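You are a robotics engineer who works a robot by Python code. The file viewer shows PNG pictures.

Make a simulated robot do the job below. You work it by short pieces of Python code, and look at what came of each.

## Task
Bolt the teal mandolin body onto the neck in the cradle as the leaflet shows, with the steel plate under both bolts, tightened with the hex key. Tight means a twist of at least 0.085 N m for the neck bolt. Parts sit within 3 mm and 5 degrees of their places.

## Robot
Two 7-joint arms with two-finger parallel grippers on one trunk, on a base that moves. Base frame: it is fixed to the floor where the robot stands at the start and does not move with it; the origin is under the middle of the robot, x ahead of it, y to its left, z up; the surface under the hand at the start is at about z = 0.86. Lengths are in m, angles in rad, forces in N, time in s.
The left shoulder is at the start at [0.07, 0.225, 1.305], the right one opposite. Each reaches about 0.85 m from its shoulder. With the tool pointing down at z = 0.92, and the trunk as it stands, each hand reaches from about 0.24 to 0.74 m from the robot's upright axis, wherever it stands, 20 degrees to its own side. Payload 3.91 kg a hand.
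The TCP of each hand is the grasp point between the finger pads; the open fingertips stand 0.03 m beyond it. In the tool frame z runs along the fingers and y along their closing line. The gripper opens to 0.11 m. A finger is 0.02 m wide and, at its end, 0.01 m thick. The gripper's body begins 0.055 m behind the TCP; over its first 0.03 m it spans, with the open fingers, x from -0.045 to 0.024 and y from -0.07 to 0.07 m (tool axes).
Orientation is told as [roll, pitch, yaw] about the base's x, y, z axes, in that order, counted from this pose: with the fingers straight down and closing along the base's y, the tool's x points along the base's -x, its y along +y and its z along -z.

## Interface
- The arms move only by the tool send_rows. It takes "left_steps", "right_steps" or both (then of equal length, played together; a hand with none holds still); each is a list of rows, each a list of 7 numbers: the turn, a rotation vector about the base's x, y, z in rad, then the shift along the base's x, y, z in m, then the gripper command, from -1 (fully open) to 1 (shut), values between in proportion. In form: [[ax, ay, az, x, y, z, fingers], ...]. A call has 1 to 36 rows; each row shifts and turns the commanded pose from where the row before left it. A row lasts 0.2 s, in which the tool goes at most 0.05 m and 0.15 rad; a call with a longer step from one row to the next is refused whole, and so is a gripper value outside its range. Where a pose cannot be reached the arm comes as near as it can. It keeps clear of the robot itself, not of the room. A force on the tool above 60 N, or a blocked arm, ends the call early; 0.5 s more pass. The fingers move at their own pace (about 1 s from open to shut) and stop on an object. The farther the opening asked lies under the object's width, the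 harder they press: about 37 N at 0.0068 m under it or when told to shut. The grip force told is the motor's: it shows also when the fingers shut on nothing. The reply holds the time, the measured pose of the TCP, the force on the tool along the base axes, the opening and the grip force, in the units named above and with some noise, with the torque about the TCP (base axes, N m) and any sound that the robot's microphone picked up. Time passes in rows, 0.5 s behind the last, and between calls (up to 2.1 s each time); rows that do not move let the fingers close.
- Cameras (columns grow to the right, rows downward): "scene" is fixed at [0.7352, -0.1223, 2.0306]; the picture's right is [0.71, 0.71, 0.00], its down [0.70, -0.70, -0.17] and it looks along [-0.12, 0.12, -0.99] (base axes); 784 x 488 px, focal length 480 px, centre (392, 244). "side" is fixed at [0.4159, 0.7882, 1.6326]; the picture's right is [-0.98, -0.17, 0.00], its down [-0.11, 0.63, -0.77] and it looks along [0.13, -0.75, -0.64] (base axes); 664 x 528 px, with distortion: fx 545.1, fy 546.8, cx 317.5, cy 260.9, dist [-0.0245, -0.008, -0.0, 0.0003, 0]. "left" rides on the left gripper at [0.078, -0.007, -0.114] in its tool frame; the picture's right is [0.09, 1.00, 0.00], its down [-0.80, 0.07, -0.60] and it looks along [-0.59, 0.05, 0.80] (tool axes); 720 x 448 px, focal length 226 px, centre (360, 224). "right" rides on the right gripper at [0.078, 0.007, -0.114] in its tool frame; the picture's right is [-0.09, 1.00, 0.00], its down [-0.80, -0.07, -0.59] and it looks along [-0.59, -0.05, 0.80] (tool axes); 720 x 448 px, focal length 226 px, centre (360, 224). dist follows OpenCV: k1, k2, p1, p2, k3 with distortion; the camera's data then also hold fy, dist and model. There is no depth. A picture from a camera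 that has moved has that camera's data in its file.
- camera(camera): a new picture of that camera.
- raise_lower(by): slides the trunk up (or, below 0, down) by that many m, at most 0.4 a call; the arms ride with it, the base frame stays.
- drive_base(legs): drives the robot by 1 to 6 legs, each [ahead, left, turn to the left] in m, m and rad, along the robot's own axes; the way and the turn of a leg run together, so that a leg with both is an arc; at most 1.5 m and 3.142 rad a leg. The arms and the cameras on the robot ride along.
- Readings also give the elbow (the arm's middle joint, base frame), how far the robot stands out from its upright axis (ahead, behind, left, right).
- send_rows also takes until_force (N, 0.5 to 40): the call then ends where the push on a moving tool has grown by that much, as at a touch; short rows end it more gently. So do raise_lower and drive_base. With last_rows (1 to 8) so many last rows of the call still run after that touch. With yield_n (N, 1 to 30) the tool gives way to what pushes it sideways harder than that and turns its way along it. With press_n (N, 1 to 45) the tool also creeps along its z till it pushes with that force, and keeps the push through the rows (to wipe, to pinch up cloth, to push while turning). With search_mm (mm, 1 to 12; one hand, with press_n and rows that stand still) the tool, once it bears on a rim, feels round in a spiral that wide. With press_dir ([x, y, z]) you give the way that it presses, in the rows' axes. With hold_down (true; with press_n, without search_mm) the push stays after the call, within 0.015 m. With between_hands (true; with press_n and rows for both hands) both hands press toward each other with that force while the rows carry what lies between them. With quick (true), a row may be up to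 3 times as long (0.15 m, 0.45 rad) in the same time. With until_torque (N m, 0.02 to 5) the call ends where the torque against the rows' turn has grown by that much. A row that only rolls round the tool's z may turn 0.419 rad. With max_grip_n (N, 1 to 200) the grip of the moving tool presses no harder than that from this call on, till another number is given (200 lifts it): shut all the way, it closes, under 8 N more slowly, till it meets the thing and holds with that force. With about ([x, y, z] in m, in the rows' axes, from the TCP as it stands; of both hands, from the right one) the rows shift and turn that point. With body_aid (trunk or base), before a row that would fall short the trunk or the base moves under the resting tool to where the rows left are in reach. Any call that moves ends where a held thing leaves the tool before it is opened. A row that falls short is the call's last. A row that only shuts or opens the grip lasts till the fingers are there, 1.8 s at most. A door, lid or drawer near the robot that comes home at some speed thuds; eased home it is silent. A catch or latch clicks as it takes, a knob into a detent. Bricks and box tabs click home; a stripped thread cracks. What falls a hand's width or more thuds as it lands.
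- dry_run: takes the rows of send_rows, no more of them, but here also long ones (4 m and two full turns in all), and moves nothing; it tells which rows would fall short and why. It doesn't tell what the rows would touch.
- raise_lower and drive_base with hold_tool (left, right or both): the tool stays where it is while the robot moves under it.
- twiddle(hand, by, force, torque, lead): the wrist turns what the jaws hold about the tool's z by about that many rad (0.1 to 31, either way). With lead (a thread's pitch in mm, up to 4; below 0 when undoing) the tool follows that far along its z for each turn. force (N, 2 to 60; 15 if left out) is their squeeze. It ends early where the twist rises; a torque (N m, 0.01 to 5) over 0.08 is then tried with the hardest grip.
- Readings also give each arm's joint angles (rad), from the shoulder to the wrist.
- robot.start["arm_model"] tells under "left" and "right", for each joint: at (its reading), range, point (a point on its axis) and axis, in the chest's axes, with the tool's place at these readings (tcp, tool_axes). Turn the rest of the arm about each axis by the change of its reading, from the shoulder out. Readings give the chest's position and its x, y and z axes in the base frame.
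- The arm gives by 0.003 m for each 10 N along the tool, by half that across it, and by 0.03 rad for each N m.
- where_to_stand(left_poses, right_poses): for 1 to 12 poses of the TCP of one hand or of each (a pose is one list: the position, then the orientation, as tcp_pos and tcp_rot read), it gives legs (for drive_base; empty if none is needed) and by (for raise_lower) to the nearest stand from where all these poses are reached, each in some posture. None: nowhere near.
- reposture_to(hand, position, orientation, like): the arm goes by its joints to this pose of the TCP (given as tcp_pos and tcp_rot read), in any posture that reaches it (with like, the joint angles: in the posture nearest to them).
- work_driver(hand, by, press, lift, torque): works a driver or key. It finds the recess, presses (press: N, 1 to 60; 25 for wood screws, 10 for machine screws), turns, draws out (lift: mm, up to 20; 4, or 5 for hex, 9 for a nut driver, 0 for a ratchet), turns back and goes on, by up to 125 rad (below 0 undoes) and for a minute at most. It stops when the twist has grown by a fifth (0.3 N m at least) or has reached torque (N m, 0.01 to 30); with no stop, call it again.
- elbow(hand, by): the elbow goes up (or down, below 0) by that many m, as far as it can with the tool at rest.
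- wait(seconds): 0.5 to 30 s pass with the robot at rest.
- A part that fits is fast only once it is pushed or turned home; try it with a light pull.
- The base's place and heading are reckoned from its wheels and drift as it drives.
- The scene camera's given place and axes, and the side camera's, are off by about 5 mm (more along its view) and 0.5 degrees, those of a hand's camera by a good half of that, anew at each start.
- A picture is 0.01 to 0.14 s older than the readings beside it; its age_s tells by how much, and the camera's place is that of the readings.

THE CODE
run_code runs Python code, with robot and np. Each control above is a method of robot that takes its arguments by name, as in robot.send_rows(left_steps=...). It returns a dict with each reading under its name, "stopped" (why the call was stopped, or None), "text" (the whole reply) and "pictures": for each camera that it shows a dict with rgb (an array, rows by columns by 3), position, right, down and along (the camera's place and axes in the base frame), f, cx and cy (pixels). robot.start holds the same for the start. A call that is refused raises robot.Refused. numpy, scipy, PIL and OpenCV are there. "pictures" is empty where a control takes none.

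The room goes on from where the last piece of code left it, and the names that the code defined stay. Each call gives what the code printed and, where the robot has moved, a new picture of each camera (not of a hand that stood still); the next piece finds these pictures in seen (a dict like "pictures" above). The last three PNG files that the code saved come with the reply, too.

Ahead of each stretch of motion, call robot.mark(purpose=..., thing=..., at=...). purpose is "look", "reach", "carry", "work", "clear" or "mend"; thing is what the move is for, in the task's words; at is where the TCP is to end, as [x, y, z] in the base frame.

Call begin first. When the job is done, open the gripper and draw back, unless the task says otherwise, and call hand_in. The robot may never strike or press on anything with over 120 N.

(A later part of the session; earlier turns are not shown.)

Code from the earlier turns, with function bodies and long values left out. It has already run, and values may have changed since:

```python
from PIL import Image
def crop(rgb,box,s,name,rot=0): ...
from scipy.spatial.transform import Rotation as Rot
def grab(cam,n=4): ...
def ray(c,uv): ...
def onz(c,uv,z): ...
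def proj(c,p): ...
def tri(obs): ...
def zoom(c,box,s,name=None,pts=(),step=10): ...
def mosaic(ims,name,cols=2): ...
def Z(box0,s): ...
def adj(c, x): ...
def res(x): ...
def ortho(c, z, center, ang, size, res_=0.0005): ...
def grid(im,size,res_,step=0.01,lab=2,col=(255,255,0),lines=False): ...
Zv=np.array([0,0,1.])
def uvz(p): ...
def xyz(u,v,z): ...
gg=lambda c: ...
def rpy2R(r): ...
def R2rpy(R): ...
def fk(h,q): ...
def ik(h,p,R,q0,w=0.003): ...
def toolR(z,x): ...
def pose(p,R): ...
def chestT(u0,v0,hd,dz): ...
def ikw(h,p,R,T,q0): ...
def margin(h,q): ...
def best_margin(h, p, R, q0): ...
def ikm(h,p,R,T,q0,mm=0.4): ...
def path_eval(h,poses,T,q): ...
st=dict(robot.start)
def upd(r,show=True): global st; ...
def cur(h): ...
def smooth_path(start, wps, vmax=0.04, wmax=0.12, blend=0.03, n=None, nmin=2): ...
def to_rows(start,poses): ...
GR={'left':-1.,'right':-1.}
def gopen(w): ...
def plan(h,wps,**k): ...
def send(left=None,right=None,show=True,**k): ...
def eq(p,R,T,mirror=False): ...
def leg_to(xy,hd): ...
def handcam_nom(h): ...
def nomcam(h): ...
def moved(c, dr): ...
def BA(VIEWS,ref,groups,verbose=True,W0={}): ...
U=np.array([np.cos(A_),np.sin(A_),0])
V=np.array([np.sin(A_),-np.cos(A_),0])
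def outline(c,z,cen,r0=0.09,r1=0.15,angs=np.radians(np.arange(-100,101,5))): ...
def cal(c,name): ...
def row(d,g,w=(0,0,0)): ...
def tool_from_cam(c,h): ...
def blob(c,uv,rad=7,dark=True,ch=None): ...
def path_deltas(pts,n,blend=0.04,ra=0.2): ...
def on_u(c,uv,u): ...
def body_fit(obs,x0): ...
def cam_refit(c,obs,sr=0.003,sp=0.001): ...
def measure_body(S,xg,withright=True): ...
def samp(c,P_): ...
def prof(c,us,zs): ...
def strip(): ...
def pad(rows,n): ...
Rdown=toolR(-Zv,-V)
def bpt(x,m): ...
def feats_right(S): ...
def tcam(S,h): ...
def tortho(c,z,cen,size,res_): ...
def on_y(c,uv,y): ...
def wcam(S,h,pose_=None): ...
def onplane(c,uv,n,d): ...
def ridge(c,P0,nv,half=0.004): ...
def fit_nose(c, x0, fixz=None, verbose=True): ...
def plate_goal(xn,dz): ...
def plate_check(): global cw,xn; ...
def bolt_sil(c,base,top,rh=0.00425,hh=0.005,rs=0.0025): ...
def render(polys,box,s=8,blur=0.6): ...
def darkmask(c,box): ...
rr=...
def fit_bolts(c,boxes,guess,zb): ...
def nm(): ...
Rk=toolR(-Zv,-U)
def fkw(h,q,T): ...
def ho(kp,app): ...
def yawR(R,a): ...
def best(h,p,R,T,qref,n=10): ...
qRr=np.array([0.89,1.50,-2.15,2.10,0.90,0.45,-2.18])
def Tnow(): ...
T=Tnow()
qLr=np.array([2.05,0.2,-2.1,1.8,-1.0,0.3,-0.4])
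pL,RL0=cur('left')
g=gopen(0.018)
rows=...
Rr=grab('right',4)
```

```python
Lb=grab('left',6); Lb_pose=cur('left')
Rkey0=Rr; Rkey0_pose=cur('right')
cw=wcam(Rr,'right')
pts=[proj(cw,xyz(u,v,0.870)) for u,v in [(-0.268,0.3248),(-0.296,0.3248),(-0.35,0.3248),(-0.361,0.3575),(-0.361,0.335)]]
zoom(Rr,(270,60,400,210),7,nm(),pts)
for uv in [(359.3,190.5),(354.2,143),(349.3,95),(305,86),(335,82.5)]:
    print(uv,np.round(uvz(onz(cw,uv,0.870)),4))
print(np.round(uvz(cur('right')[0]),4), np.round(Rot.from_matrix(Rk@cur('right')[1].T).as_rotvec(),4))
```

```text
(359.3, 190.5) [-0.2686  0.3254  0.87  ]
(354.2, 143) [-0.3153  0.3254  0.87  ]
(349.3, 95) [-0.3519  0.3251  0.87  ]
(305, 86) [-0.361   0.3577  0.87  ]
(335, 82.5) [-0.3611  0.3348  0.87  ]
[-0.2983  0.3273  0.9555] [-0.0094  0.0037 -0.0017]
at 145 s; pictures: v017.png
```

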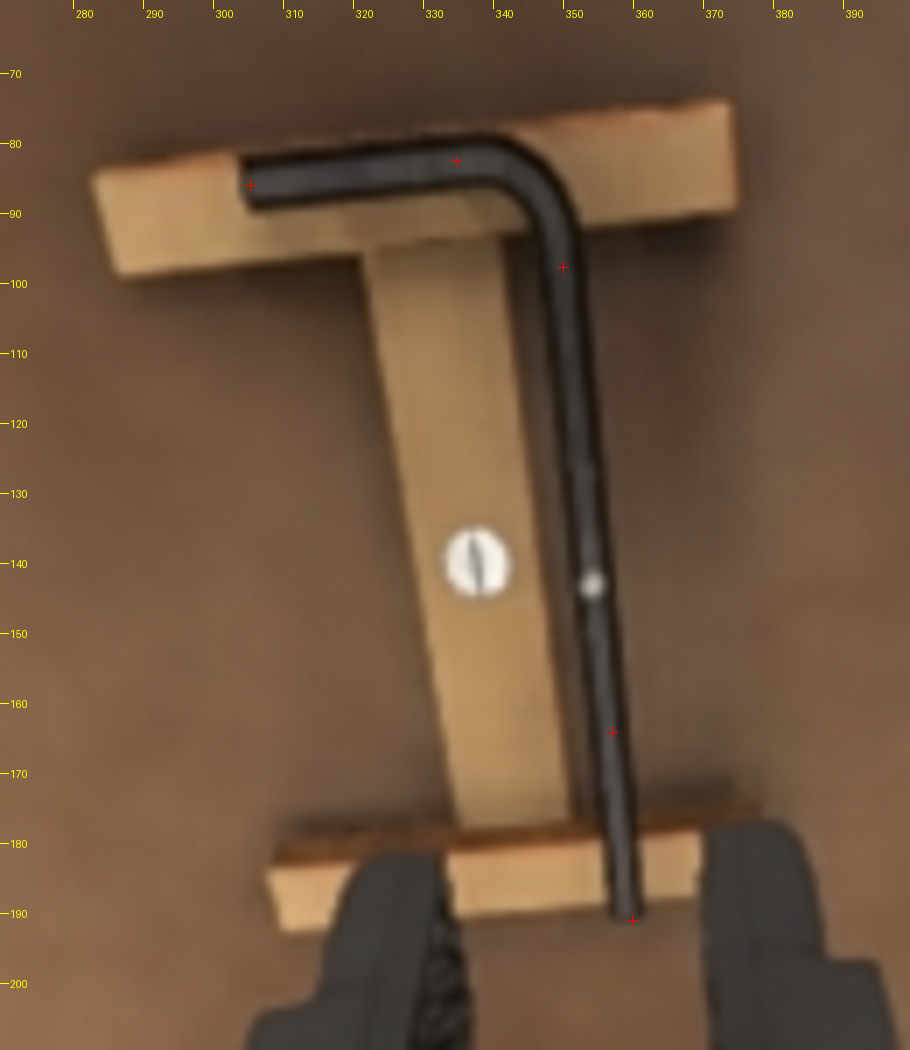

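```python
pk=xyz(-0.296,0.3252,0.8945)
robot.mark(purpose='reach',thing='hex key',at=[float(x) for x in pk])
g=gopen(0.020)
rows=plan('right',[(pk+[0,0,0.03],Rk,g),(pk,Rk,g)],vmax=0.012,blend=0.01)
r=send(right=rows,until_force=4,max_grip_n=200)
print(np.round(uvz(cur('right')[0]),4))
Rr=grab('right',4); cw=wcam(Rr,'right')
pts=[proj(cw,xyz(u,v,0.870)) for u,v in [(-0.268,0.3252),(-0.296,0.3252),(-0.35,0.3252),(-0.361,0.3575),(-0.361,0.335)]]
zoom(Rr,(250,50,440,250),5,nm(),pts)
```

```text
time: 148.4
left_tcp_pos: [0.4269, 0.0768, 1.0201]
left_tcp_rot: [0.003, 0.002, -0.184]
left_contact_force: [0.2, 0.0, -0.1]
left_wrist_torque: [0.04, 0.02, 0.0]
left_opening: 0.0185
left_grasp_force: 0.1
left_joint angles: [2.189, 0.403, -2.272, 2.311, -0.895, 0.155, -2.885]
left_elbow: [0.465, 0.3036, 1.4562]
right_tcp_pos: [0.2324, -0.3714, 0.8951]
right_tcp_rot: [0.001, 0.0, 1.299]
right_contact_force: [0.2, -0.3, -0.3]
right_wrist_torque: [-0.01, -0.02, -0.01]
right_opening: 0.0202
right_grasp_force: 0.0
right_joint angles: [1.511, 1.717, -2.124, 2.194, -1.045, -0.337, 0.398]
right_elbow: [-0.0069, -0.4528, 1.2973]
right joints allow a turn about the tool's z of: [2.618, -3.316]
trunk travel left (down, up): [-0.801, 0.139]
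robot x, y, heading: [0.082, 0.0624, -0.261]
stands out: [0.383, 0.265, 0.401, 0.595]
chest position: [0.0873, 0.0612, 1.3051]
chest axes: [[0.9673, -0.2538, -0.0028], [0.2538, 0.9673, 0.0014], [0.0023, -0.0021, 1.0]]
[-0.2948  0.3241  0.8951]
at 148 s; pictures: scene, right, side, v018.png
```

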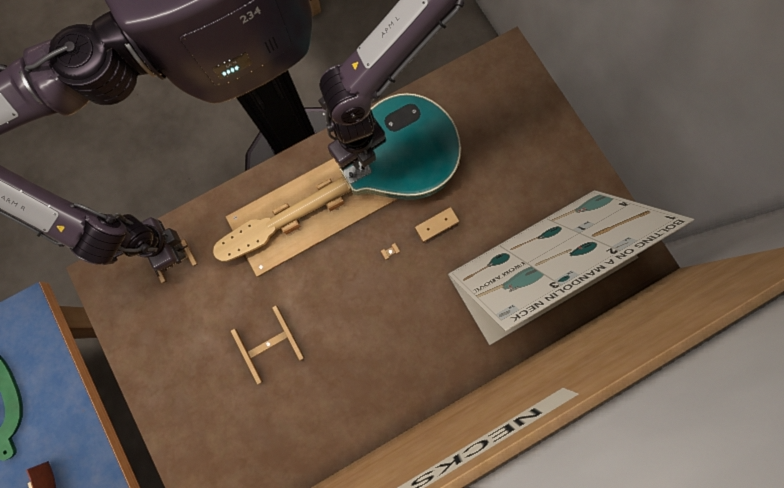

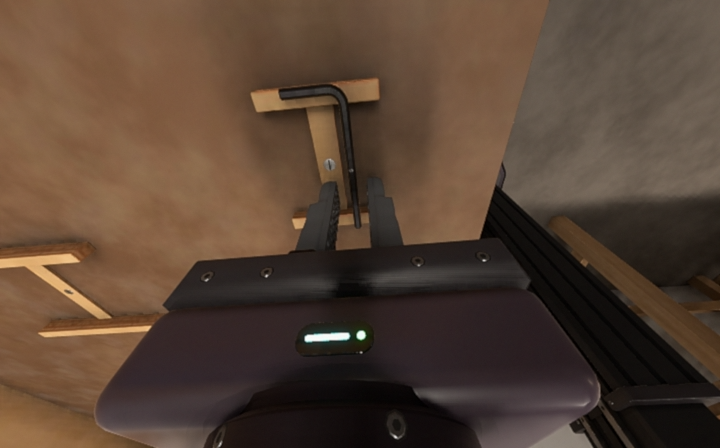

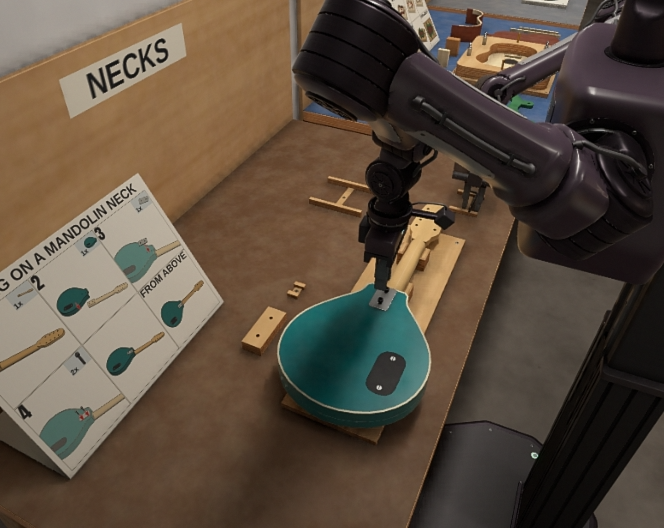

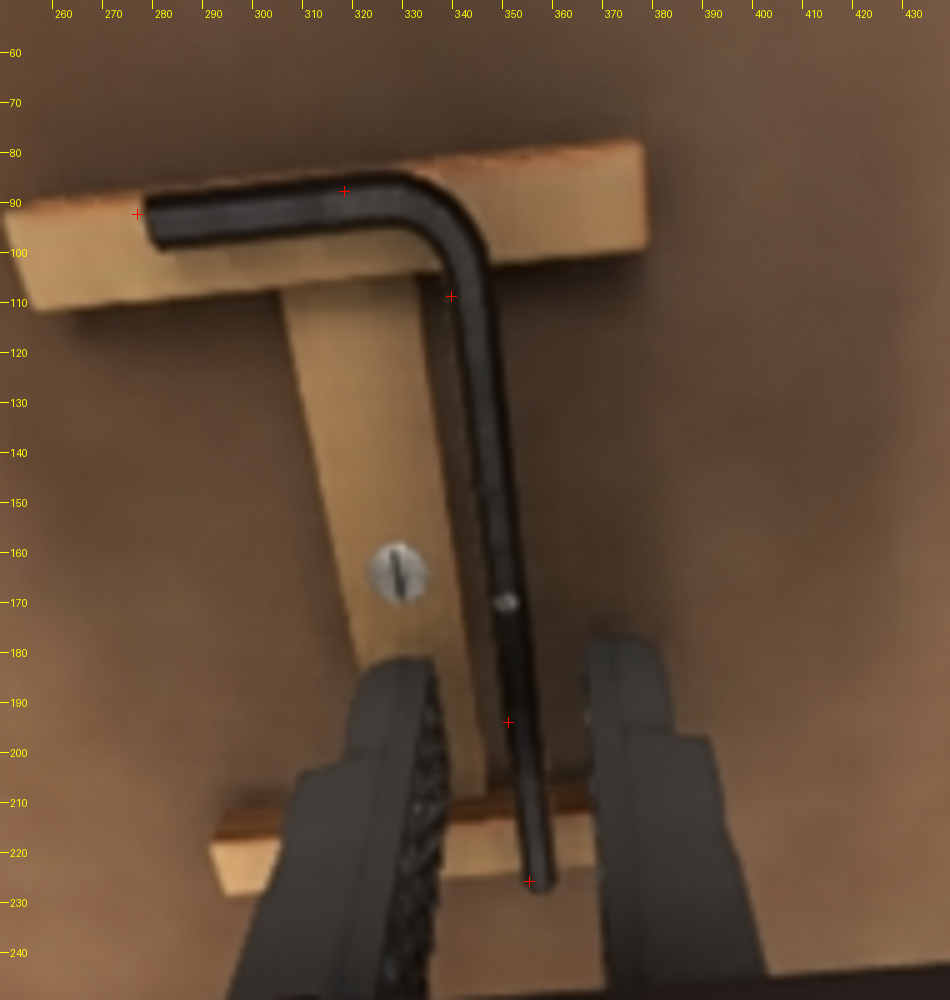

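```python
print(np.round(uvz(onz(cw,(351,170),0.872)),4))
Rkey1=Rr; Rkey1_pose=cur('right')
r=send(right=[row([0,0,0],1.0)])
Rr=grab('right',4); cw=wcam(Rr,'right')
zoom(Rr,(250,50,440,250),5,nm())
```

```text
[-0.3144  0.3231  0.872 ]
time: 149.2
left_tcp_pos: [0.4268, 0.0769, 1.0201]
left_tcp_rot: [0.003, 0.002, -0.184]
left_contact_force: [0.2, 0.9, 0.0]
left_mean force: [0.01, -0.3, -0.02]
left_wrist_torque: [-0.02, -0.03, 0.02]
left_opening: 0.0185
left_grasp_force: 0.2
left_joint angles: [2.189, 0.403, -2.272, 2.311, -0.895, 0.155, -2.885]
left_elbow: [0.465, 0.3036, 1.4562]
right_tcp_pos: [0.2324, -0.3718, 0.8953]
right_tcp_rot: [0.001, -0.002, 1.299]
right_contact_force: [-0.4, 0.3, 0.6]
right_mean force: [0.04, 0.11, 0.05]
right_wrist_torque: [0.0, 0.04, 0.03]
right_opening: 0.0044
right_grasp_force: 37.0
right_joint angles: [1.511, 1.719, -2.122, 2.194, -1.047, -0.333, 0.398]
right_elbow: [-0.0069, -0.4528, 1.2973]
right joints allow a turn about the tool's z of: [2.618, -3.316]
trunk travel left (down, up): [-0.801, 0.139]
robot x, y, heading: [0.082, 0.0624, -0.261]
stands out: [0.382, 0.265, 0.401, 0.595]
chest position: [0.0871, 0.0612, 1.3051]
chest axes: [[0.9673, -0.2538, -0.0027], [0.2538, 0.9673, 0.0014], [0.0022, -0.0021, 1.0]]
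at 149 s; pictures: scene, right, side, v019.png
```

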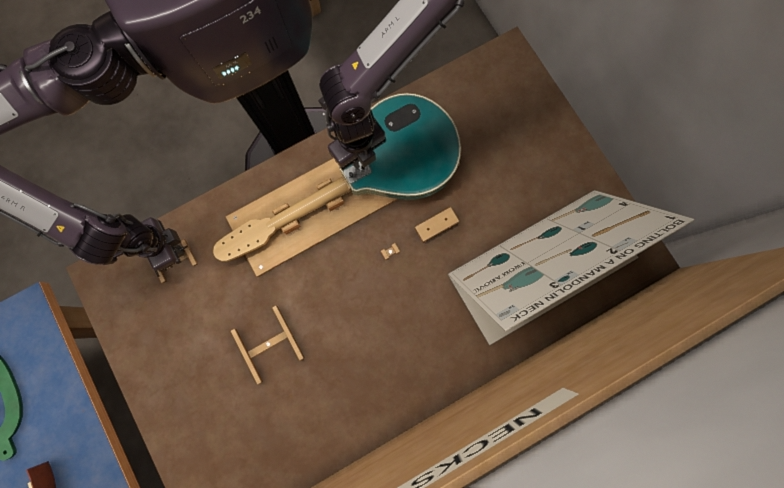

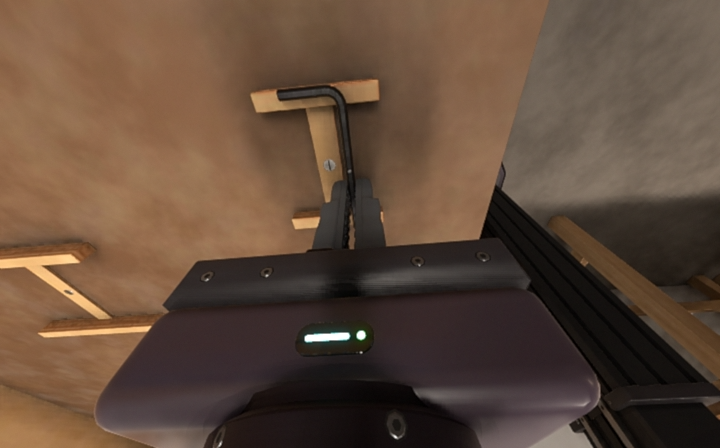

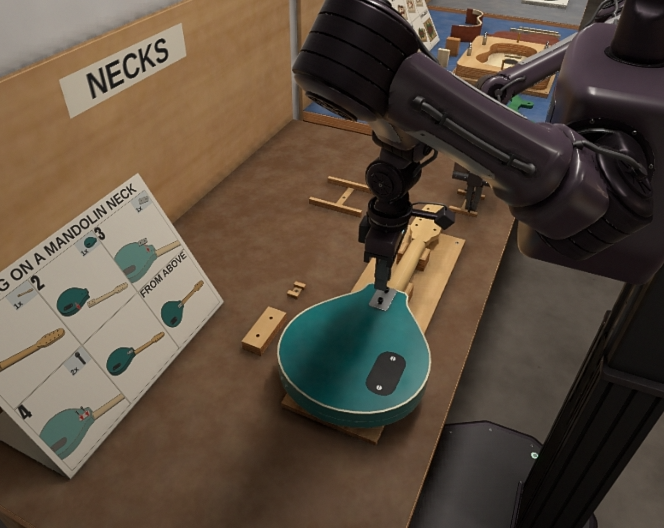

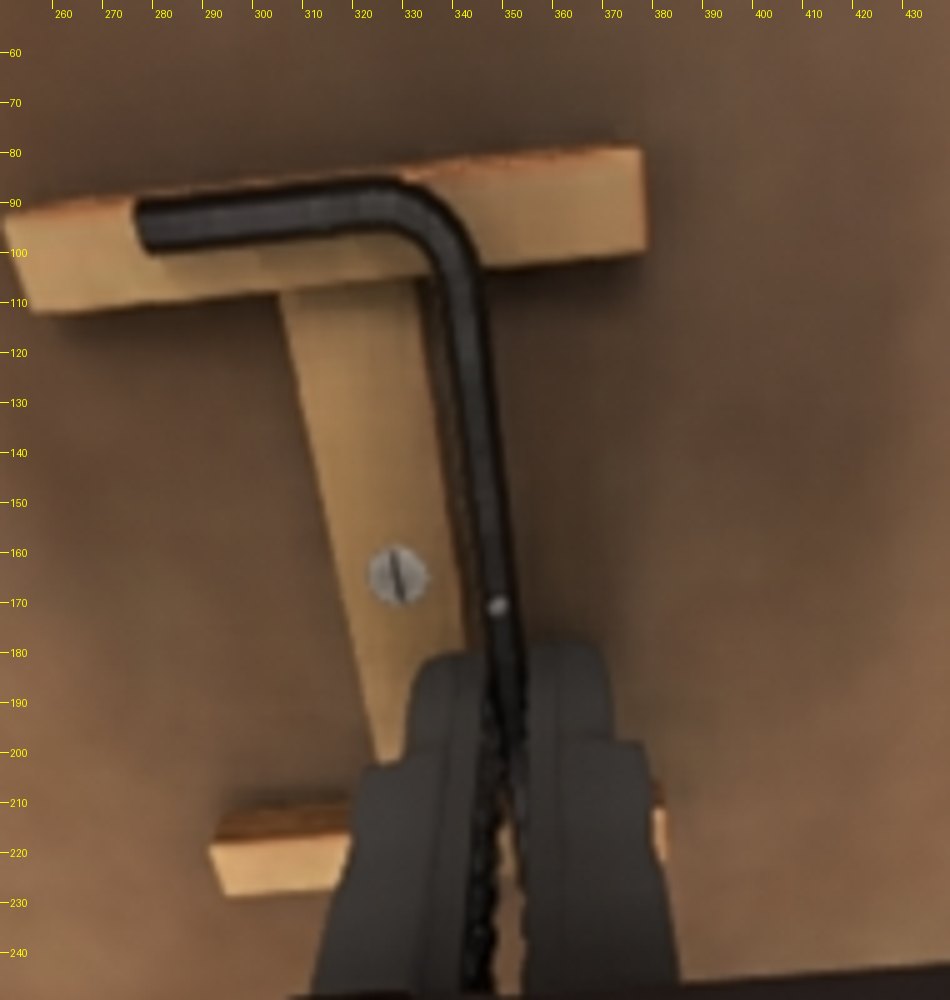

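```python
Rkey2=Rr; Rkey2_pose=cur('right')
KP=xyz(0.06,0.49,1.02); APP=70
ph,Rh,RLh=ho(KP,APP); ph=KP-0.0253*Rh[:,2]
def sst(x): x=np.clip(x,0,1); return x*x*(3-2*x)
def lin(x,a,b,e=0.15):
    x=np.clip((x-a)/(b-a),0,1); v=1/(1-e)
    return float(np.where(x<e,v*x*x/(2*e),np.where(x>1-e,1-v*(1-x)**2/(2*e),v*(x-e/2))))
def oriR(yaw,pit):  # heading of tool x from V, pitched up by pit
    hd=np.cos(yaw)*V+np.sin(yaw)*U
    return toolR(-Zv*np.cos(pit)+hd*np.sin(pit),hd*np.cos(pit)+Zv*np.sin(pit))
def rpath(p0,p1,n,ya=(0.08,0.95),pa=(0.3,1.0),xa=(0.1,1.0),bow=0.0,zb=0.0):
    out=[]
    for i in range(1,n+1):
        t=i/n; s=lin(t,*xa)
        p=p0+(p1-p0)*s+V*bow*np.sin(np.pi*s)
        p[2]=p0[2]+(p1[2]-p0[2])*sst(t/0.38)+zb*np.sin(np.pi*s)
        out.append((p,oriR(np.radians(-90+(90+APP)*lin(t,*ya)),np.pi/2*lin(t,*pa)),1.0))
    return out
T=Tnow(); p0,R0=cur('right'); q0=np.array(st['right_joint angles'])
for ya,pa,xa,bow in [((0.08,0.95),(0.3,1.0),(0.1,1.0),0),((0.08,1.0),(0.1,1.0),(0.1,1.0),0),((0.08,1.0),(0.1,1.0),(0.1,1.0),0.05),((0.08,0.95),(0.3,1.0),(0.1,1.0),0.05),((0.08,1.0),(0.1,0.8),(0.1,1.0),0.05),((0.08,1.0),(0.1,0.8),(0.1,0.85),0.05)]:
    ps=rpath(p0,ph,32,ya,pa,xa,bow)
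    e,m,qs=path_eval('right',[(p,R) for p,R,g in ps],T,q0)
    rows=to_rows((p0,R0),ps); A=np.array(rows)
    r=robot.dry_run(right_steps=rows)
    print(ya,pa,xa,bow,'e',round(e,4),'m',m,'maxstep',np.linalg.norm(A[:,:3],axis=1).max().round(3),np.linalg.norm(A[:,3:6],axis=1).max().round(3),'dq',np.abs(np.diff(qs,axis=0)).max().round(2),np.round(qs[-1],2),r['text'][:150].replace('\n','|'))
```

```text
(0.08, 0.95) (0.3, 1.0) (0.1, 1.0) 0 e 0.0598 m (np.float64(0.0050000000000001155), np.int64(1)) maxstep 0.144 0.021 dq 1.21 [-1.15  2.56  0.06  2.1   1.04  0.08 -1.75] right hand would fall short: row 14, 15, 16, 17, 18, 19, 20, 21, 22, 23, 24, 25, 26, 27 (row 14: joint 1, 4, 5 at its end (1 is at the shoulder); shor
(0.08, 1.0) (0.1, 1.0) (0.1, 1.0) 0 e 0.0598 m (np.float64(0.0050000000000001155), np.int64(1)) maxstep 0.129 0.021 dq 1.45 [-1.15  2.56  0.06  2.1   1.04  0.08 -1.75] right hand would fall short: row 10, 11, 12, 13, 14, 15, 16, 17, 18, 19, 20, 21, 22, 23, 24, 25, 26, 27, 28, 29 (row 10: joint 4, 5 at its end (1 is a
(0.08, 1.0) (0.1, 1.0) (0.1, 1.0) 0.05 e 0.0598 m (np.float64(0.0050000000000001155), np.int64(1)) maxstep 0.129 0.023 dq 1.28 [-1.15  2.56  0.06  2.1   1.04  0.08 -1.75] right hand would fall short: row 18, 19, 20, 21, 22, 23, 24, 25, 26, 27, 28, 29 (row 18: joint 4 at its end (1 is at the shoulder); short by 0.004 m a
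(0.08, 0.95) (0.3, 1.0) (0.1, 1.0) 0.05 e 0.0598 m (np.float64(0.0050000000000001155), np.int64(1)) maxstep 0.144 0.023 dq 0.43 [-1.15  2.56  0.06  2.1   1.04  0.08 -1.75] every row is in reach
(0.08, 1.0) (0.1, 0.8) (0.1, 1.0) 0.05 e 0.1376 m (np.float64(0.0050000000000001155), np.int64(1)) maxstep 0.139 0.023 dq 2.09 [-1.15  2.56  0.06  2.1   1.04  0.08 -1.75] right hand would fall short: row 12, 14, 15, 16, 18, 19, 20, 21, 24, 25, 26, 27, 28, 29, 30 (row 12: joint 4, 5 at its end (1 is at the shoulder); sho
(0.08, 1.0) (0.1, 0.8) (0.1, 0.85) 0.05 e 0.1158 m (np.float64(0.0050000000000001155), np.int64(5)) maxstep 0.139 0.026 dq 1.24 [ 1.73 -0.05 -2.56  2.22 -1.46 -2.    0.75] right hand would fall short: row 17, 18, 19, 20, 21, 22, 23, 24, 27, 28, 29, 30 (row 17: joint 3, 5 at its end (1 is at the shoulder); short by 0.016
at 149 s; pictures: scene, side
```

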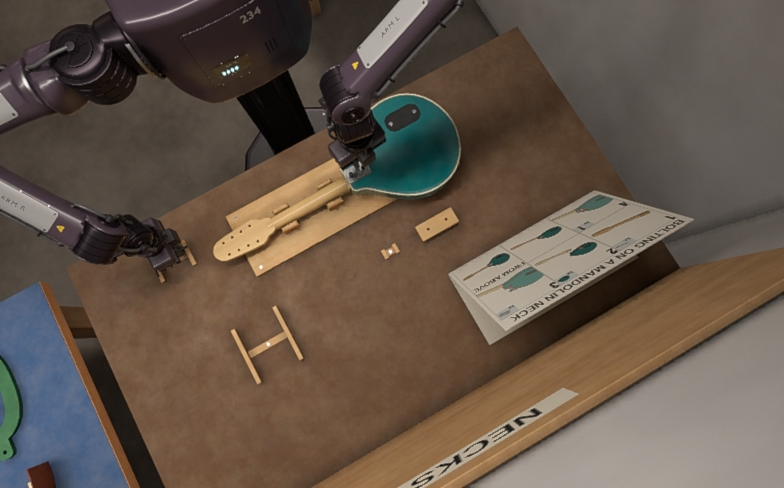

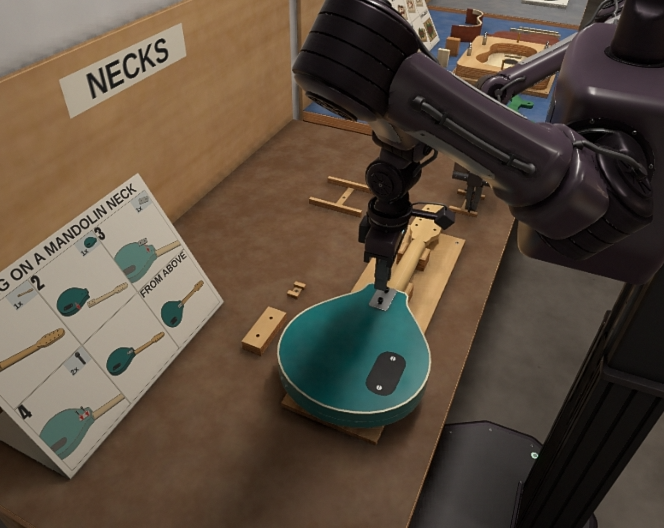

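```python
qt=np.array([1.0,1.1,-1.95,1.95,0.5,0.45,-2.15])
for k in range(3): qt,e=ikm('right',ph,Rh,T,qt)
print(np.round(qt,2),e)
ql,e=ikm('right',p0+[0,0,0.03],Rk,T,q0); print(np.round(ql,2),e)
def jpath(n,zr=0.42,t0=0.08):
    out=[]; pa,Ra,_=fkw('right',ql,T); pb,Rb_,_=fkw('right',qt,T)
    for i in range(1,n+1):
        t=i/n; s=lin(t,t0,1.0)
        p,R,_=fkw('right',ql+(qt-ql)*s,T)
        p=p+(p0-pa)*(1-s)+(ph-pb)*s
        p[2]=p0[2]+(ph[2]-p0[2])*sst(t/zr)
        R=Rot.from_rotvec(Rot.from_matrix(R0@Ra.T).as_rotvec()*(1-s)+Rot.from_matrix(Rh@Rb_.T).as_rotvec()*s).as_matrix()@R
        out.append((p,R,1.0))
    return out
ps=jpath(30)
e,m,qs=path_eval('right',[(p,R) for p,R,g in ps],T,q0)
rowsR=to_rows((p0,R0),ps); A=np.array(rowsR)
print('e',round(e,4),'m',m,'maxstep',np.linalg.norm(A[:,:3],axis=1).max().round(3),np.linalg.norm(A[:,3:6],axis=1).max().round(3))
for (p,R,g),q in list(zip(ps,qs))[::2]:
    pts=fkw('right',q,T)[2]
    print(np.round(uvz(p),3),'z',np.round([R[:,2]@U,R[:,2]@V,R[2,2]],2),'x',np.round([R[:,0]@U,R[:,0]@V,R[2,0]],2),np.round(q,2),round(margin('right',q)[0],2),'el',np.round(uvz(pts[3]),2),'wr',np.round(uvz(pts[5]),2))
print(robot.dry_run(right_steps=rowsR)['text'])
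```

```text
[ 1.02  1.09 -1.94  1.96  0.49  0.43 -2.16] 1.4682273509623689e-12
[ 1.27  1.74 -1.79  2.25 -1.13 -0.27  0.46] 1.2390405278705273e-05
e 0.0 m (np.float64(0.1524546297598417), np.int64(4)) maxstep 0.14 0.025
[-0.295  0.324  0.898] z [ 0. -0. -1.] x [-1.  0. -0.] [ 1.54  1.71 -2.14  2.19 -1.07 -0.33  0.41] 0.32 el [-0.44  0.11  1.29] wr [-0.3   0.32  1.09]
[-0.294  0.325  0.913] z [ 0.  0. -1.] x [-1.    0.01 -0.  ] [ 1.38  1.73 -1.93  2.23 -1.1  -0.29  0.43] 0.29 el [-0.44  0.11  1.3 ] wr [-0.3   0.32  1.1 ]
[-0.282  0.334  0.939] z [ 0.05  0.02 -1.  ] x [-0.99  0.09 -0.05] [ 1.11  1.75 -1.6   2.28 -1.11 -0.21  0.4 ] 0.23 el [-0.44  0.11  1.32] wr [-0.29  0.33  1.13]
[-0.252  0.355  0.968] z [ 0.15  0.07 -0.99] x [-0.95  0.28 -0.13] [ 1.04  1.76 -1.42  2.33 -1.09 -0.09  0.26] 0.19 el [-0.44  0.11  1.33] wr [-0.28  0.34  1.16]
[-0.218  0.377  0.995] z [ 0.27  0.12 -0.96] x [-0.85  0.49 -0.18] [ 1.19  1.74 -1.47  2.35 -1.07  0.01  0.09] 0.16 el [-0.44  0.11  1.32] wr [-0.27  0.35  1.18]
[-0.184  0.398  1.014] z [ 0.38  0.17 -0.91] x [-0.71  0.68 -0.17] [ 1.41  1.72 -1.64  2.36 -1.02  0.07 -0.09] 0.15 el [-0.44  0.12  1.31] wr [-0.26  0.37  1.19]
[-0.15   0.417  1.02 ] z [ 0.49  0.22 -0.84] x [-0.55  0.83 -0.1 ] [ 1.53  1.67 -1.79  2.35 -0.88  0.1  -0.31] 0.17 el [-0.44  0.13  1.3 ] wr [-0.24  0.38  1.18]
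[-0.117  0.434  1.02 ] z [ 0.59  0.26 -0.76] x [-0.38  0.93  0.02] [ 1.55  1.62 -1.89  2.32 -0.7   0.11 -0.54] 0.19 el [-0.44  0.14  1.3 ] wr [-0.23  0.38  1.16]
[-0.086  0.449  1.02 ] z [ 0.68  0.29 -0.67] x [-0.22  0.96  0.19] [ 1.51  1.56 -1.94  2.29 -0.5   0.13 -0.78] 0.23 el [-0.44  0.16  1.3 ] wr [-0.22  0.39  1.15]
[-0.058  0.461  1.02 ] z [ 0.76  0.32 -0.56] x [-0.1   0.92  0.39] [ 1.42  1.48 -1.96  2.25 -0.3   0.16 -1.03] 0.27 el [-0.44  0.19  1.29] wr [-0.2   0.4   1.13]
[-0.031  0.47   1.02 ] z [ 0.83  0.34 -0.45] x [-0.01  0.8   0.59] [ 1.35  1.4  -1.98  2.2  -0.1   0.2  -1.29] 0.32 el [-0.43  0.21  1.28] wr [-0.19  0.41  1.1 ]
[-0.008  0.477  1.02 ] z [ 0.88  0.35 -0.32] x [0.04 0.63 0.78] [ 1.28  1.31 -2.01  2.14  0.1   0.25 -1.54] 0.37 el [-0.42  0.23  1.27] wr [-0.18  0.41  1.08]
[0.012 0.481 1.02 ] z [ 0.92  0.35 -0.19] x [0.04 0.4  0.92] [ 1.2   1.21 -2.02  2.07  0.28  0.31 -1.79] 0.44 el [-0.41  0.25  1.25] wr [-0.16  0.41  1.06]
[0.028 0.482 1.02 ] z [ 0.93  0.35 -0.07] x [0.02 0.15 0.99] [ 1.13  1.13 -2.03  2.    0.45  0.38 -2.01] 0.51 el [-0.4   0.27  1.23] wr [-0.15  0.42  1.03]
[0.035 0.481 1.02 ] z [ 0.94  0.34 -0.01] x [0.   0.02 1.  ] [ 1.09  1.08 -2.04  1.96  0.53  0.41 -2.12] 0.53 el [-0.39  0.28  1.22] wr [-0.14  0.42  1.02]
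every row is in reach
at 149 s; pictures: scene, side
```

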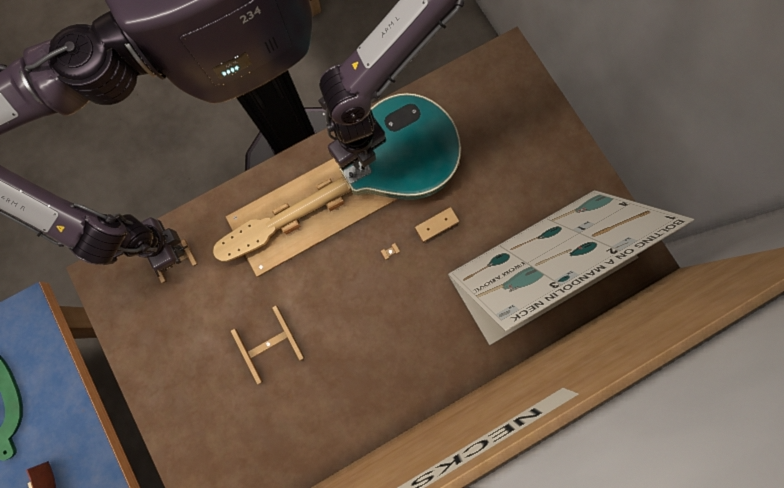

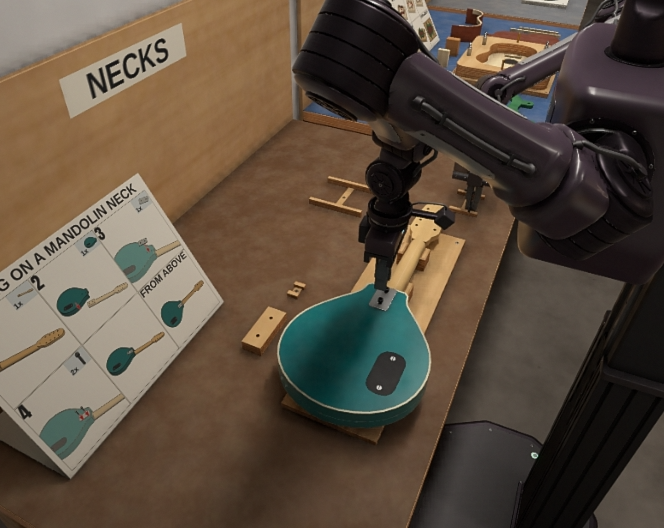

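```python
pL,RL0=cur('left'); g=gopen(0.026)
ang=Rot.from_matrix(RLh@RL0.T).as_rotvec()[2]%(2*np.pi)
pl=KP+[0,0,0.122]
n=len(rowsR); psL=[]
for i in range(1,n+1):
    t=i/n; s=lin(t,0.1,0.95,0.25); a=lin(t,0.03,0.95)
    p=pL+(pl-pL)*s; p[2]=pL[2]+(pl[2]-pL[2])*sst(t/0.7)
    Rm=yawR(RL0,ang*a); corr=Rot.from_matrix(RLh@yawR(RL0,ang).T).as_rotvec()
    psL.append((p,Rot.from_rotvec(corr*a).as_matrix()@Rm,GR['left']+(g-GR['left'])*min(1,t*3) if False else g))
rowsL=to_rows((pL,RL0),psL)
d=robot.dry_run(left_steps=rowsL,right_steps=rowsR); print(d['text'])
if 'every row is in reach' in d['text']:
    robot.mark(purpose='carry',thing='hex key',at=[float(x) for x in ph])
    r=send(left=rowsL,right=rowsR)
    print(np.round(uvz(cur('left')[0]),4),np.round(uvz(cur('right')[0]),4))
    Rr=grab('right',4); Ll=grab('left',4)
    mosaic([zoom(Rr,(230,20,450,250),4),zoom(Ll,(250,60,470,290),4)],nm(),2)
```

```text
every row is in reach
time: 155.6
left_tcp_pos: [0.4898, -0.0736, 1.1422]
left_tcp_rot: [-0.004, -0.009, 1.214]
left_contact_force: [0.5, -1.0, -0.3]
left_wrist_torque: [-0.01, -0.01, 0.0]
left_opening: 0.0256
left_grasp_force: 0.1
left_joint angles: [2.208, 0.101, -1.946, 1.728, -1.176, 0.571, -1.621]
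left_elbow: [0.4518, 0.2116, 1.4781]
right_tcp_pos: [0.4727, -0.0957, 1.0193]
right_tcp_rot: [-2.618, 1.566, 1.472]
right_contact_force: [0.9, -0.4, 0.0]
right_wrist_torque: [0.02, -0.01, 0.03]
right_opening: 0.0044
right_grasp_force: 36.6
right_joint angles: [1.155, 1.059, -2.136, 1.965, 0.606, 0.407, -2.126]
right_elbow: [0.1703, -0.4526, 1.232]
left joints allow a turn about the tool's z of: [1.92, -4.712]
right joints allow a turn about the tool's z of: [5.236, -0.873]
trunk travel left (down, up): [-0.801, 0.139]
robot x, y, heading: [0.082, 0.0624, -0.261]
stands out: [0.484, 0.265, 0.298, 0.557]
chest position: [0.0882, 0.0614, 1.3064]
chest axes: [[0.9672, -0.2538, -0.0037], [0.2538, 0.9673, 0.0014], [0.0032, -0.0023, 1.0]]
[0.0614 0.4915 1.1422] [0.0355 0.481  1.0193]
at 156 s; pictures: scene, right, left, side, v020.png
```

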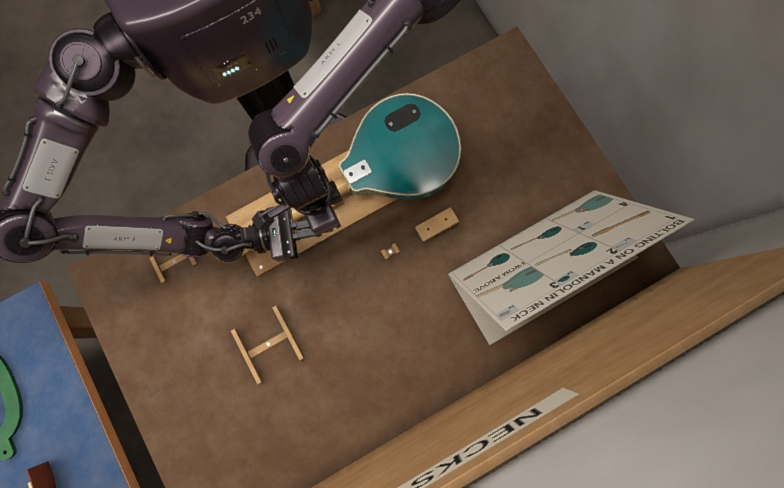

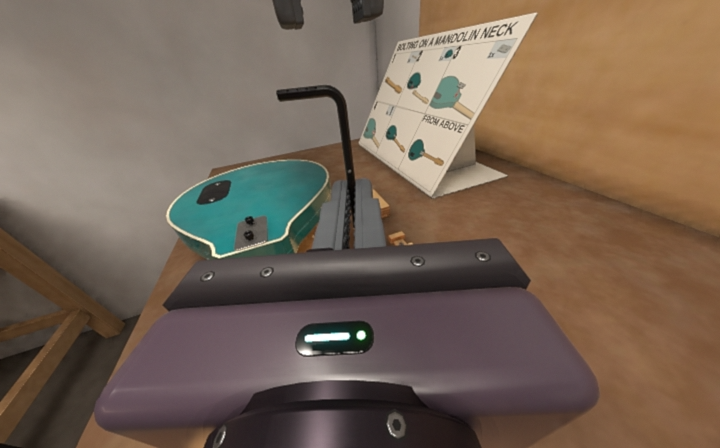

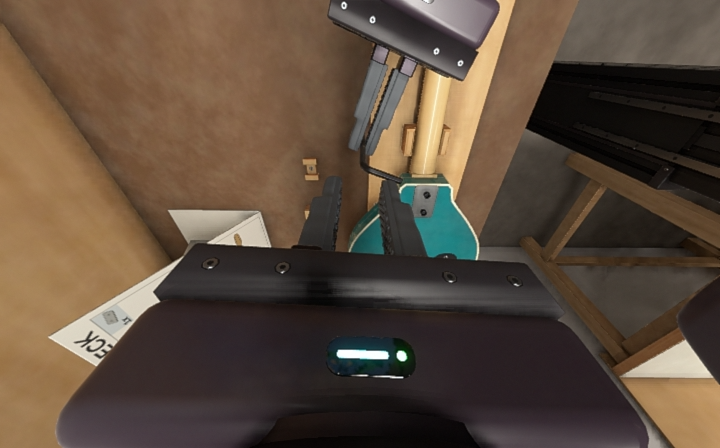

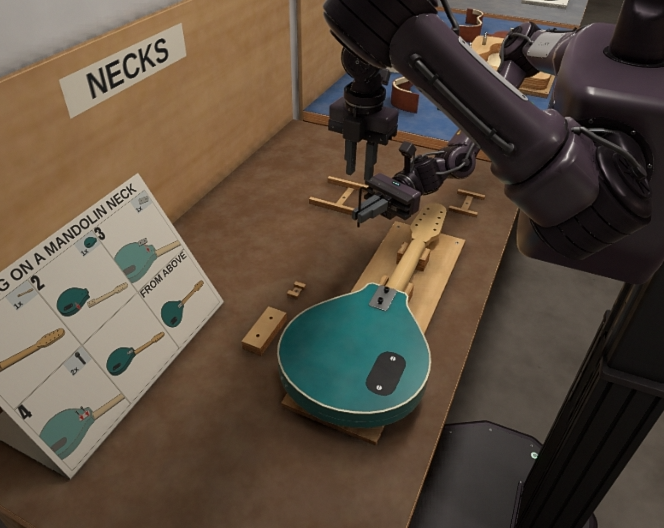

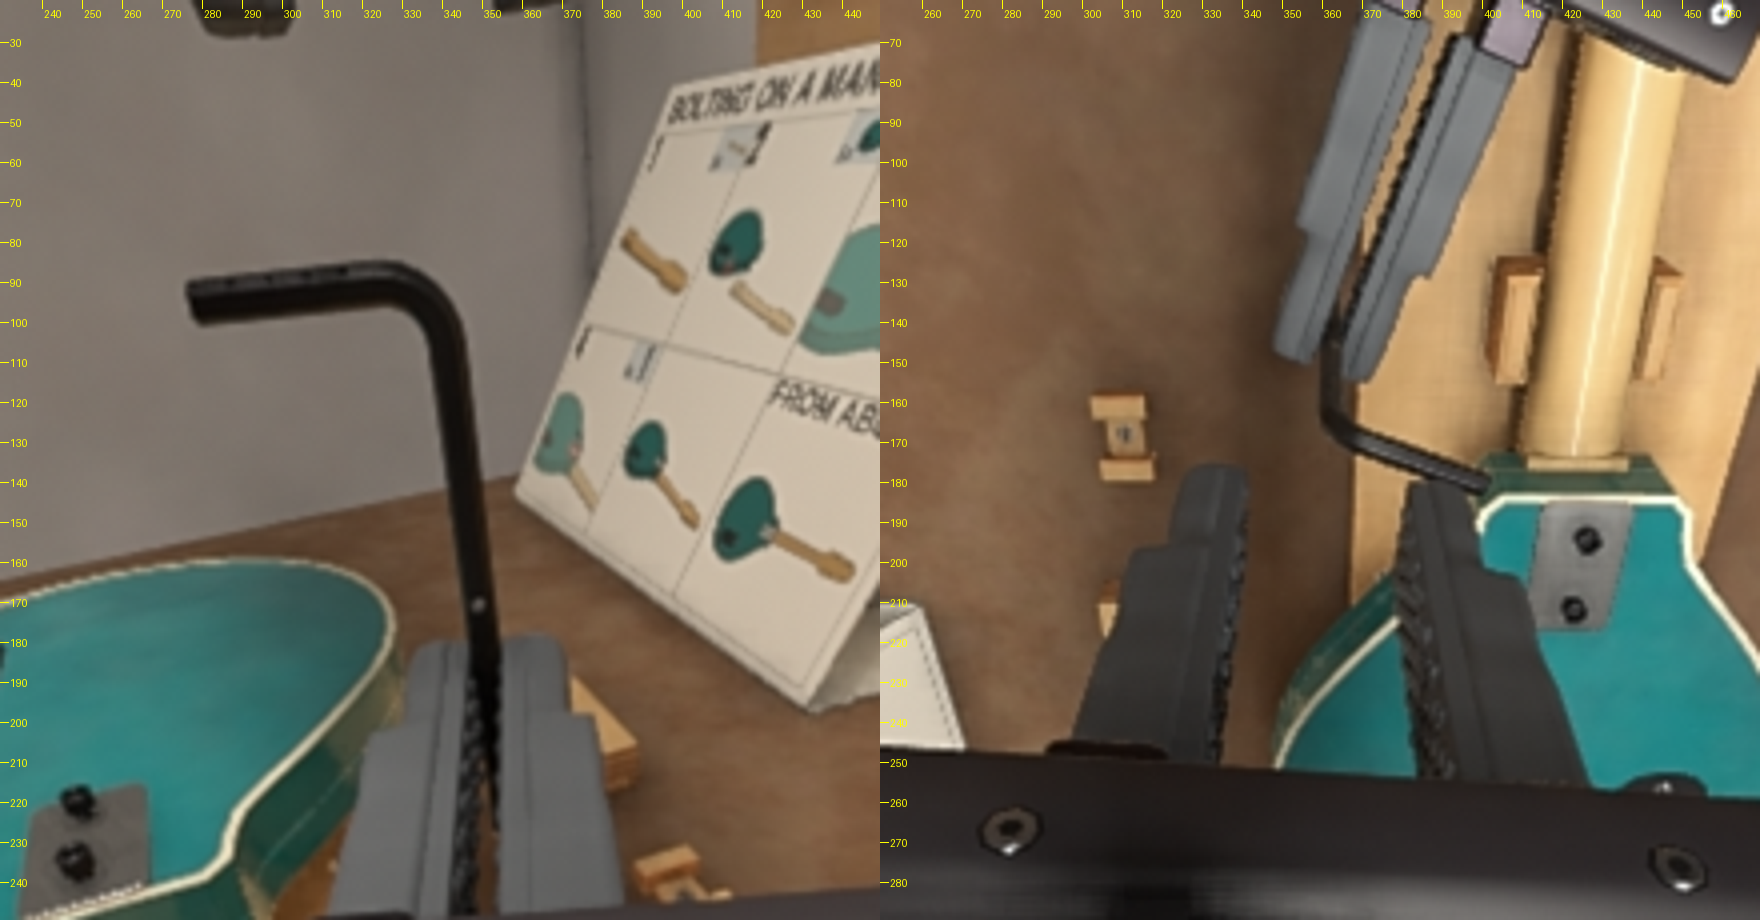

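```python
A=np.array(rowsL); print(ang,A[:,:3].sum(0),np.round(A[:,2],3)); print(R2rpy(RLh),R2rpy(psL[-1][1])); print(r['stopped'])
rr=robot.camera(camera='left'); print(rr['left_tcp_rot'],rr['left_joint angles'])
```

```text
1.404056998453636 [-0.0035 -0.0061  1.4041] [0.    0.009 0.023 0.038 0.052 0.06  0.06  0.06  0.06  0.06  0.06  0.06  0.06  0.06  0.06  0.06  0.06  0.06  0.06  0.06  0.06  0.06  0.06  0.06
 0.057 0.043 0.029 0.014 0.002 0.   ]
[-0.0022 -0.0004  1.2201] [-0.0022 -0.0004  1.2201]
None
Traceback (most recent call last):
  File "code105", line 2, in <module>
    rr=robot.camera(camera='left'); print(rr['left_tcp_rot'],rr['left_joint angles'])
                                          ~~^^^^^^^^^^^^^^^^
KeyError: 'left_tcp_rot'
at 156 s; pictures: none, as the robot has not moved
```

```python
print(RLh,Zv,U,V,sep='\n'); print(ho(KP,APP)[2]); print(R2rpy(ho(KP,APP)[2])); print(Rh); print(cur('right')[1])
```

```text
[[ 0.8124 -0.5831 -0.    ]
 [-0.5831 -0.8124 -0.    ]
 [ 0.      0.     -1.    ]]
[0. 0. 1.]
[0.2701 0.9628 0.    ]
[ 0.9628 -0.2701  0.    ]
[[ 0.8124 -0.5831 -0.    ]
 [-0.5831 -0.8124 -0.    ]
 [ 0.      0.     -1.    ]]
[-0.0022 -0.0004  1.2201]
[[ 0.      0.8124  0.5831]
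 [ 0.     -0.5831  0.8124]
 [ 1.      0.      0.    ]]
[[-0.7816  0.2171  0.5848]
 [ 0.5619 -0.1619  0.8112]
 [ 0.2708  0.9626  0.0046]]
at 156 s; pictures: none, as the robot has not moved
```

```python
R0=np.diag([-1.,1.,-1.])
print(np.round(cur('right')[1]-Rh,3)); print(R2rpy(RLh), R2rpy(Rk), R2rpy(Rdown))
Ll0=Ll; Ll0_pose=cur('left'); Rr0=Rr; Rr0_pose=cur('right')
# key model: centre line in key frame (a along long arm from tip, b along short arm)
def keyline(n=40):
    L=0.093; rb=0.010; S=0.0335
    a=np.linspace(0,L-rb,n); P=[(x,0) for x in a]
    P+=[(L-rb+rb*np.sin(t),rb-rb*np.cos(t)) for t in np.linspace(0,np.pi/2,8)[1:]]
    P+=[(L,b) for b in np.linspace(rb,S,10)[1:]]
    return np.array(P)
KL=keyline()
def keypts(tip,a,b): return tip+KL[:,:1]*a+KL[:,1:]*b
kR=keypts(np.array([-0.0272,0,0.0253]),np.array([1.,0,0]),np.array([0,-1.,0]))
pR,RR=cur('right'); kw=kR@RR.T+pR
mosaic([zoom(Rr,(260,60,400,210),6,pts=proj(tcam(Rr,'right'),kR)[::2]),zoom(Ll,(320,110,420,210),9,pts=proj(wcam(Ll,'left'),kw)[::2])],nm(),2)
pL,RL=cur('left'); print(np.round((kw[[0,39,-1]]-pL)@RL,4))
```

```text
[[-0.     0.    -0.   ]
 [-0.005  0.     0.   ]
 [-0.    -0.002  0.004]]
[0.     0.     2.5191] [0.     0.     1.2973] [ 0.      0.     -0.2735]
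[[ 0.0035  0.0023  0.15  ]
 [ 0.0031  0.0019  0.067 ]
 [-0.0057  0.0341  0.0568]]
at 156 s; pictures: v021.png
```

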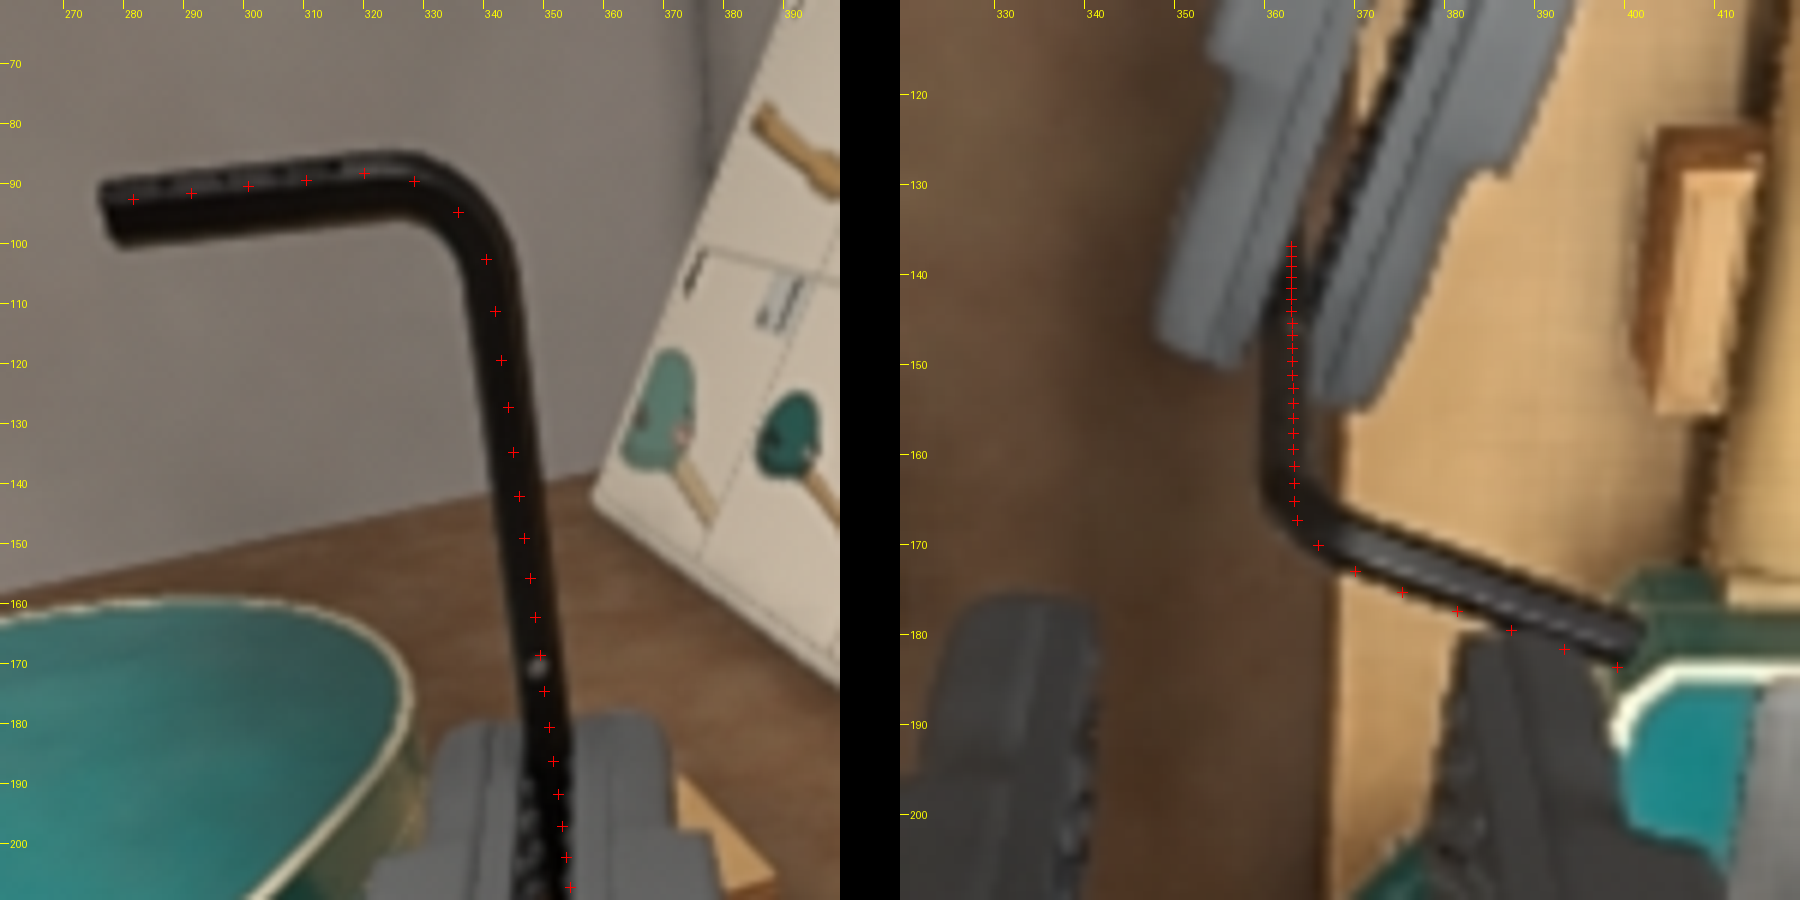

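```python
pR,RR=cur('right'); kax=pR+RR@[0,0,0.0253]
RLh=toolR(-RR[:,0],RR[:,1])
print(np.round(uvz(kax),4),R2rpy(RLh))
up=RR[:,0]
g=gopen(0.026)
pL,RL=cur('left')
tgt=kax+up*0.073
ps=[]; n=15; rv=Rot.from_matrix(RLh@RL.T).as_rotvec()
for i in range(1,n+1):
    t=i/n; a=lin(t,0,0.76,0.12)
    p=pL+(tgt-pL)*sst(t/0.7); 
    p[2]=pL[2]-0.012*sst(t/0.7)+(tgt[2]-pL[2]+0.012)*sst((t-0.6)/0.4)
    ps.append((p,Rot.from_rotvec(rv*a).as_matrix()@RL,g))
rows=to_rows((pL,RL),ps); A=np.array(rows); print(np.round(A[:,2],3),np.round(A[:,5],4))
d=robot.dry_run(left_steps=rows); print(d['text'])
if 'every row is in reach' in d['text']:
    robot.mark(purpose='reach',thing='hex key',at=[float(x) for x in kax+up*0.053])
    r=send(left=rows)
    Rr=grab('right',5); Ll=grab('left',5)
    pR,RR=cur('right'); kw=kR@RR.T+pR; pL,RL=cur('left'); print(np.round((kw[[0,39,-1]]-pL)@RL,4))
    mosaic([zoom(Rr,(250,0,400,200),5),zoom(Ll,(300,130,420,270),7,pts=proj(wcam(Ll,'left'),kw)[::2])],nm(),2)
```

```text
[0.0593 0.4896 1.0194] [-0.0042 -0.0024  2.5192]
[0.048 0.124 0.13  0.13  0.13  0.13  0.13  0.13  0.13  0.13  0.086 0.008 0.    0.    0.   ] [-0.0003 -0.0008 -0.0012 -0.0015 -0.0017 -0.0017 -0.0016 -0.0014 -0.0011 -0.0034 -0.0071 -0.0091 -0.0091 -0.007  -0.0028]
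every row is in reach
time: 158.9
left_tcp_pos: [0.487, -0.0755, 1.0928]
left_tcp_rot: [-0.003, 0.002, 2.523]
left_contact_force: [0.8, 0.1, -0.4]
left_wrist_torque: [0.0, -0.01, -0.02]
left_opening: 0.0256
left_grasp_force: 0.0
left_joint angles: [2.049, 0.106, -1.918, 1.724, -1.21, 0.421, -0.319]
left_elbow: [0.4758, 0.2079, 1.4368]
right_tcp_pos: [0.4727, -0.0959, 1.0193]
right_tcp_rot: [-2.423, 1.567, 1.664]
right_contact_force: [0.1, 0.1, -0.9]
right_wrist_torque: [0.0, -0.01, 0.02]
right_opening: 0.0044
right_grasp_force: 37.0
right_joint angles: [1.159, 1.063, -2.136, 1.969, 0.602, 0.405, -2.124]
right_elbow: [0.1693, -0.4524, 1.2312]
left joints allow a turn about the tool's z of: [3.142, -3.316]
trunk travel left (down, up): [-0.801, 0.139]
robot x, y, heading: [0.082, 0.0624, -0.261]
stands out: [0.525, 0.265, 0.298, 0.558]
chest position: [0.0893, 0.0609, 1.3052]
chest axes: [[0.9673, -0.2538, -0.0038], [0.2538, 0.9673, 0.0014], [0.0033, -0.0023, 1.0]]
[[ 0.0001 -0.0002  0.1006]
 [ 0.0005 -0.0002  0.0176]
 [-0.033  -0.0004  0.0075]]
at 159 s; pictures: scene, right, left, side, v022.png
```

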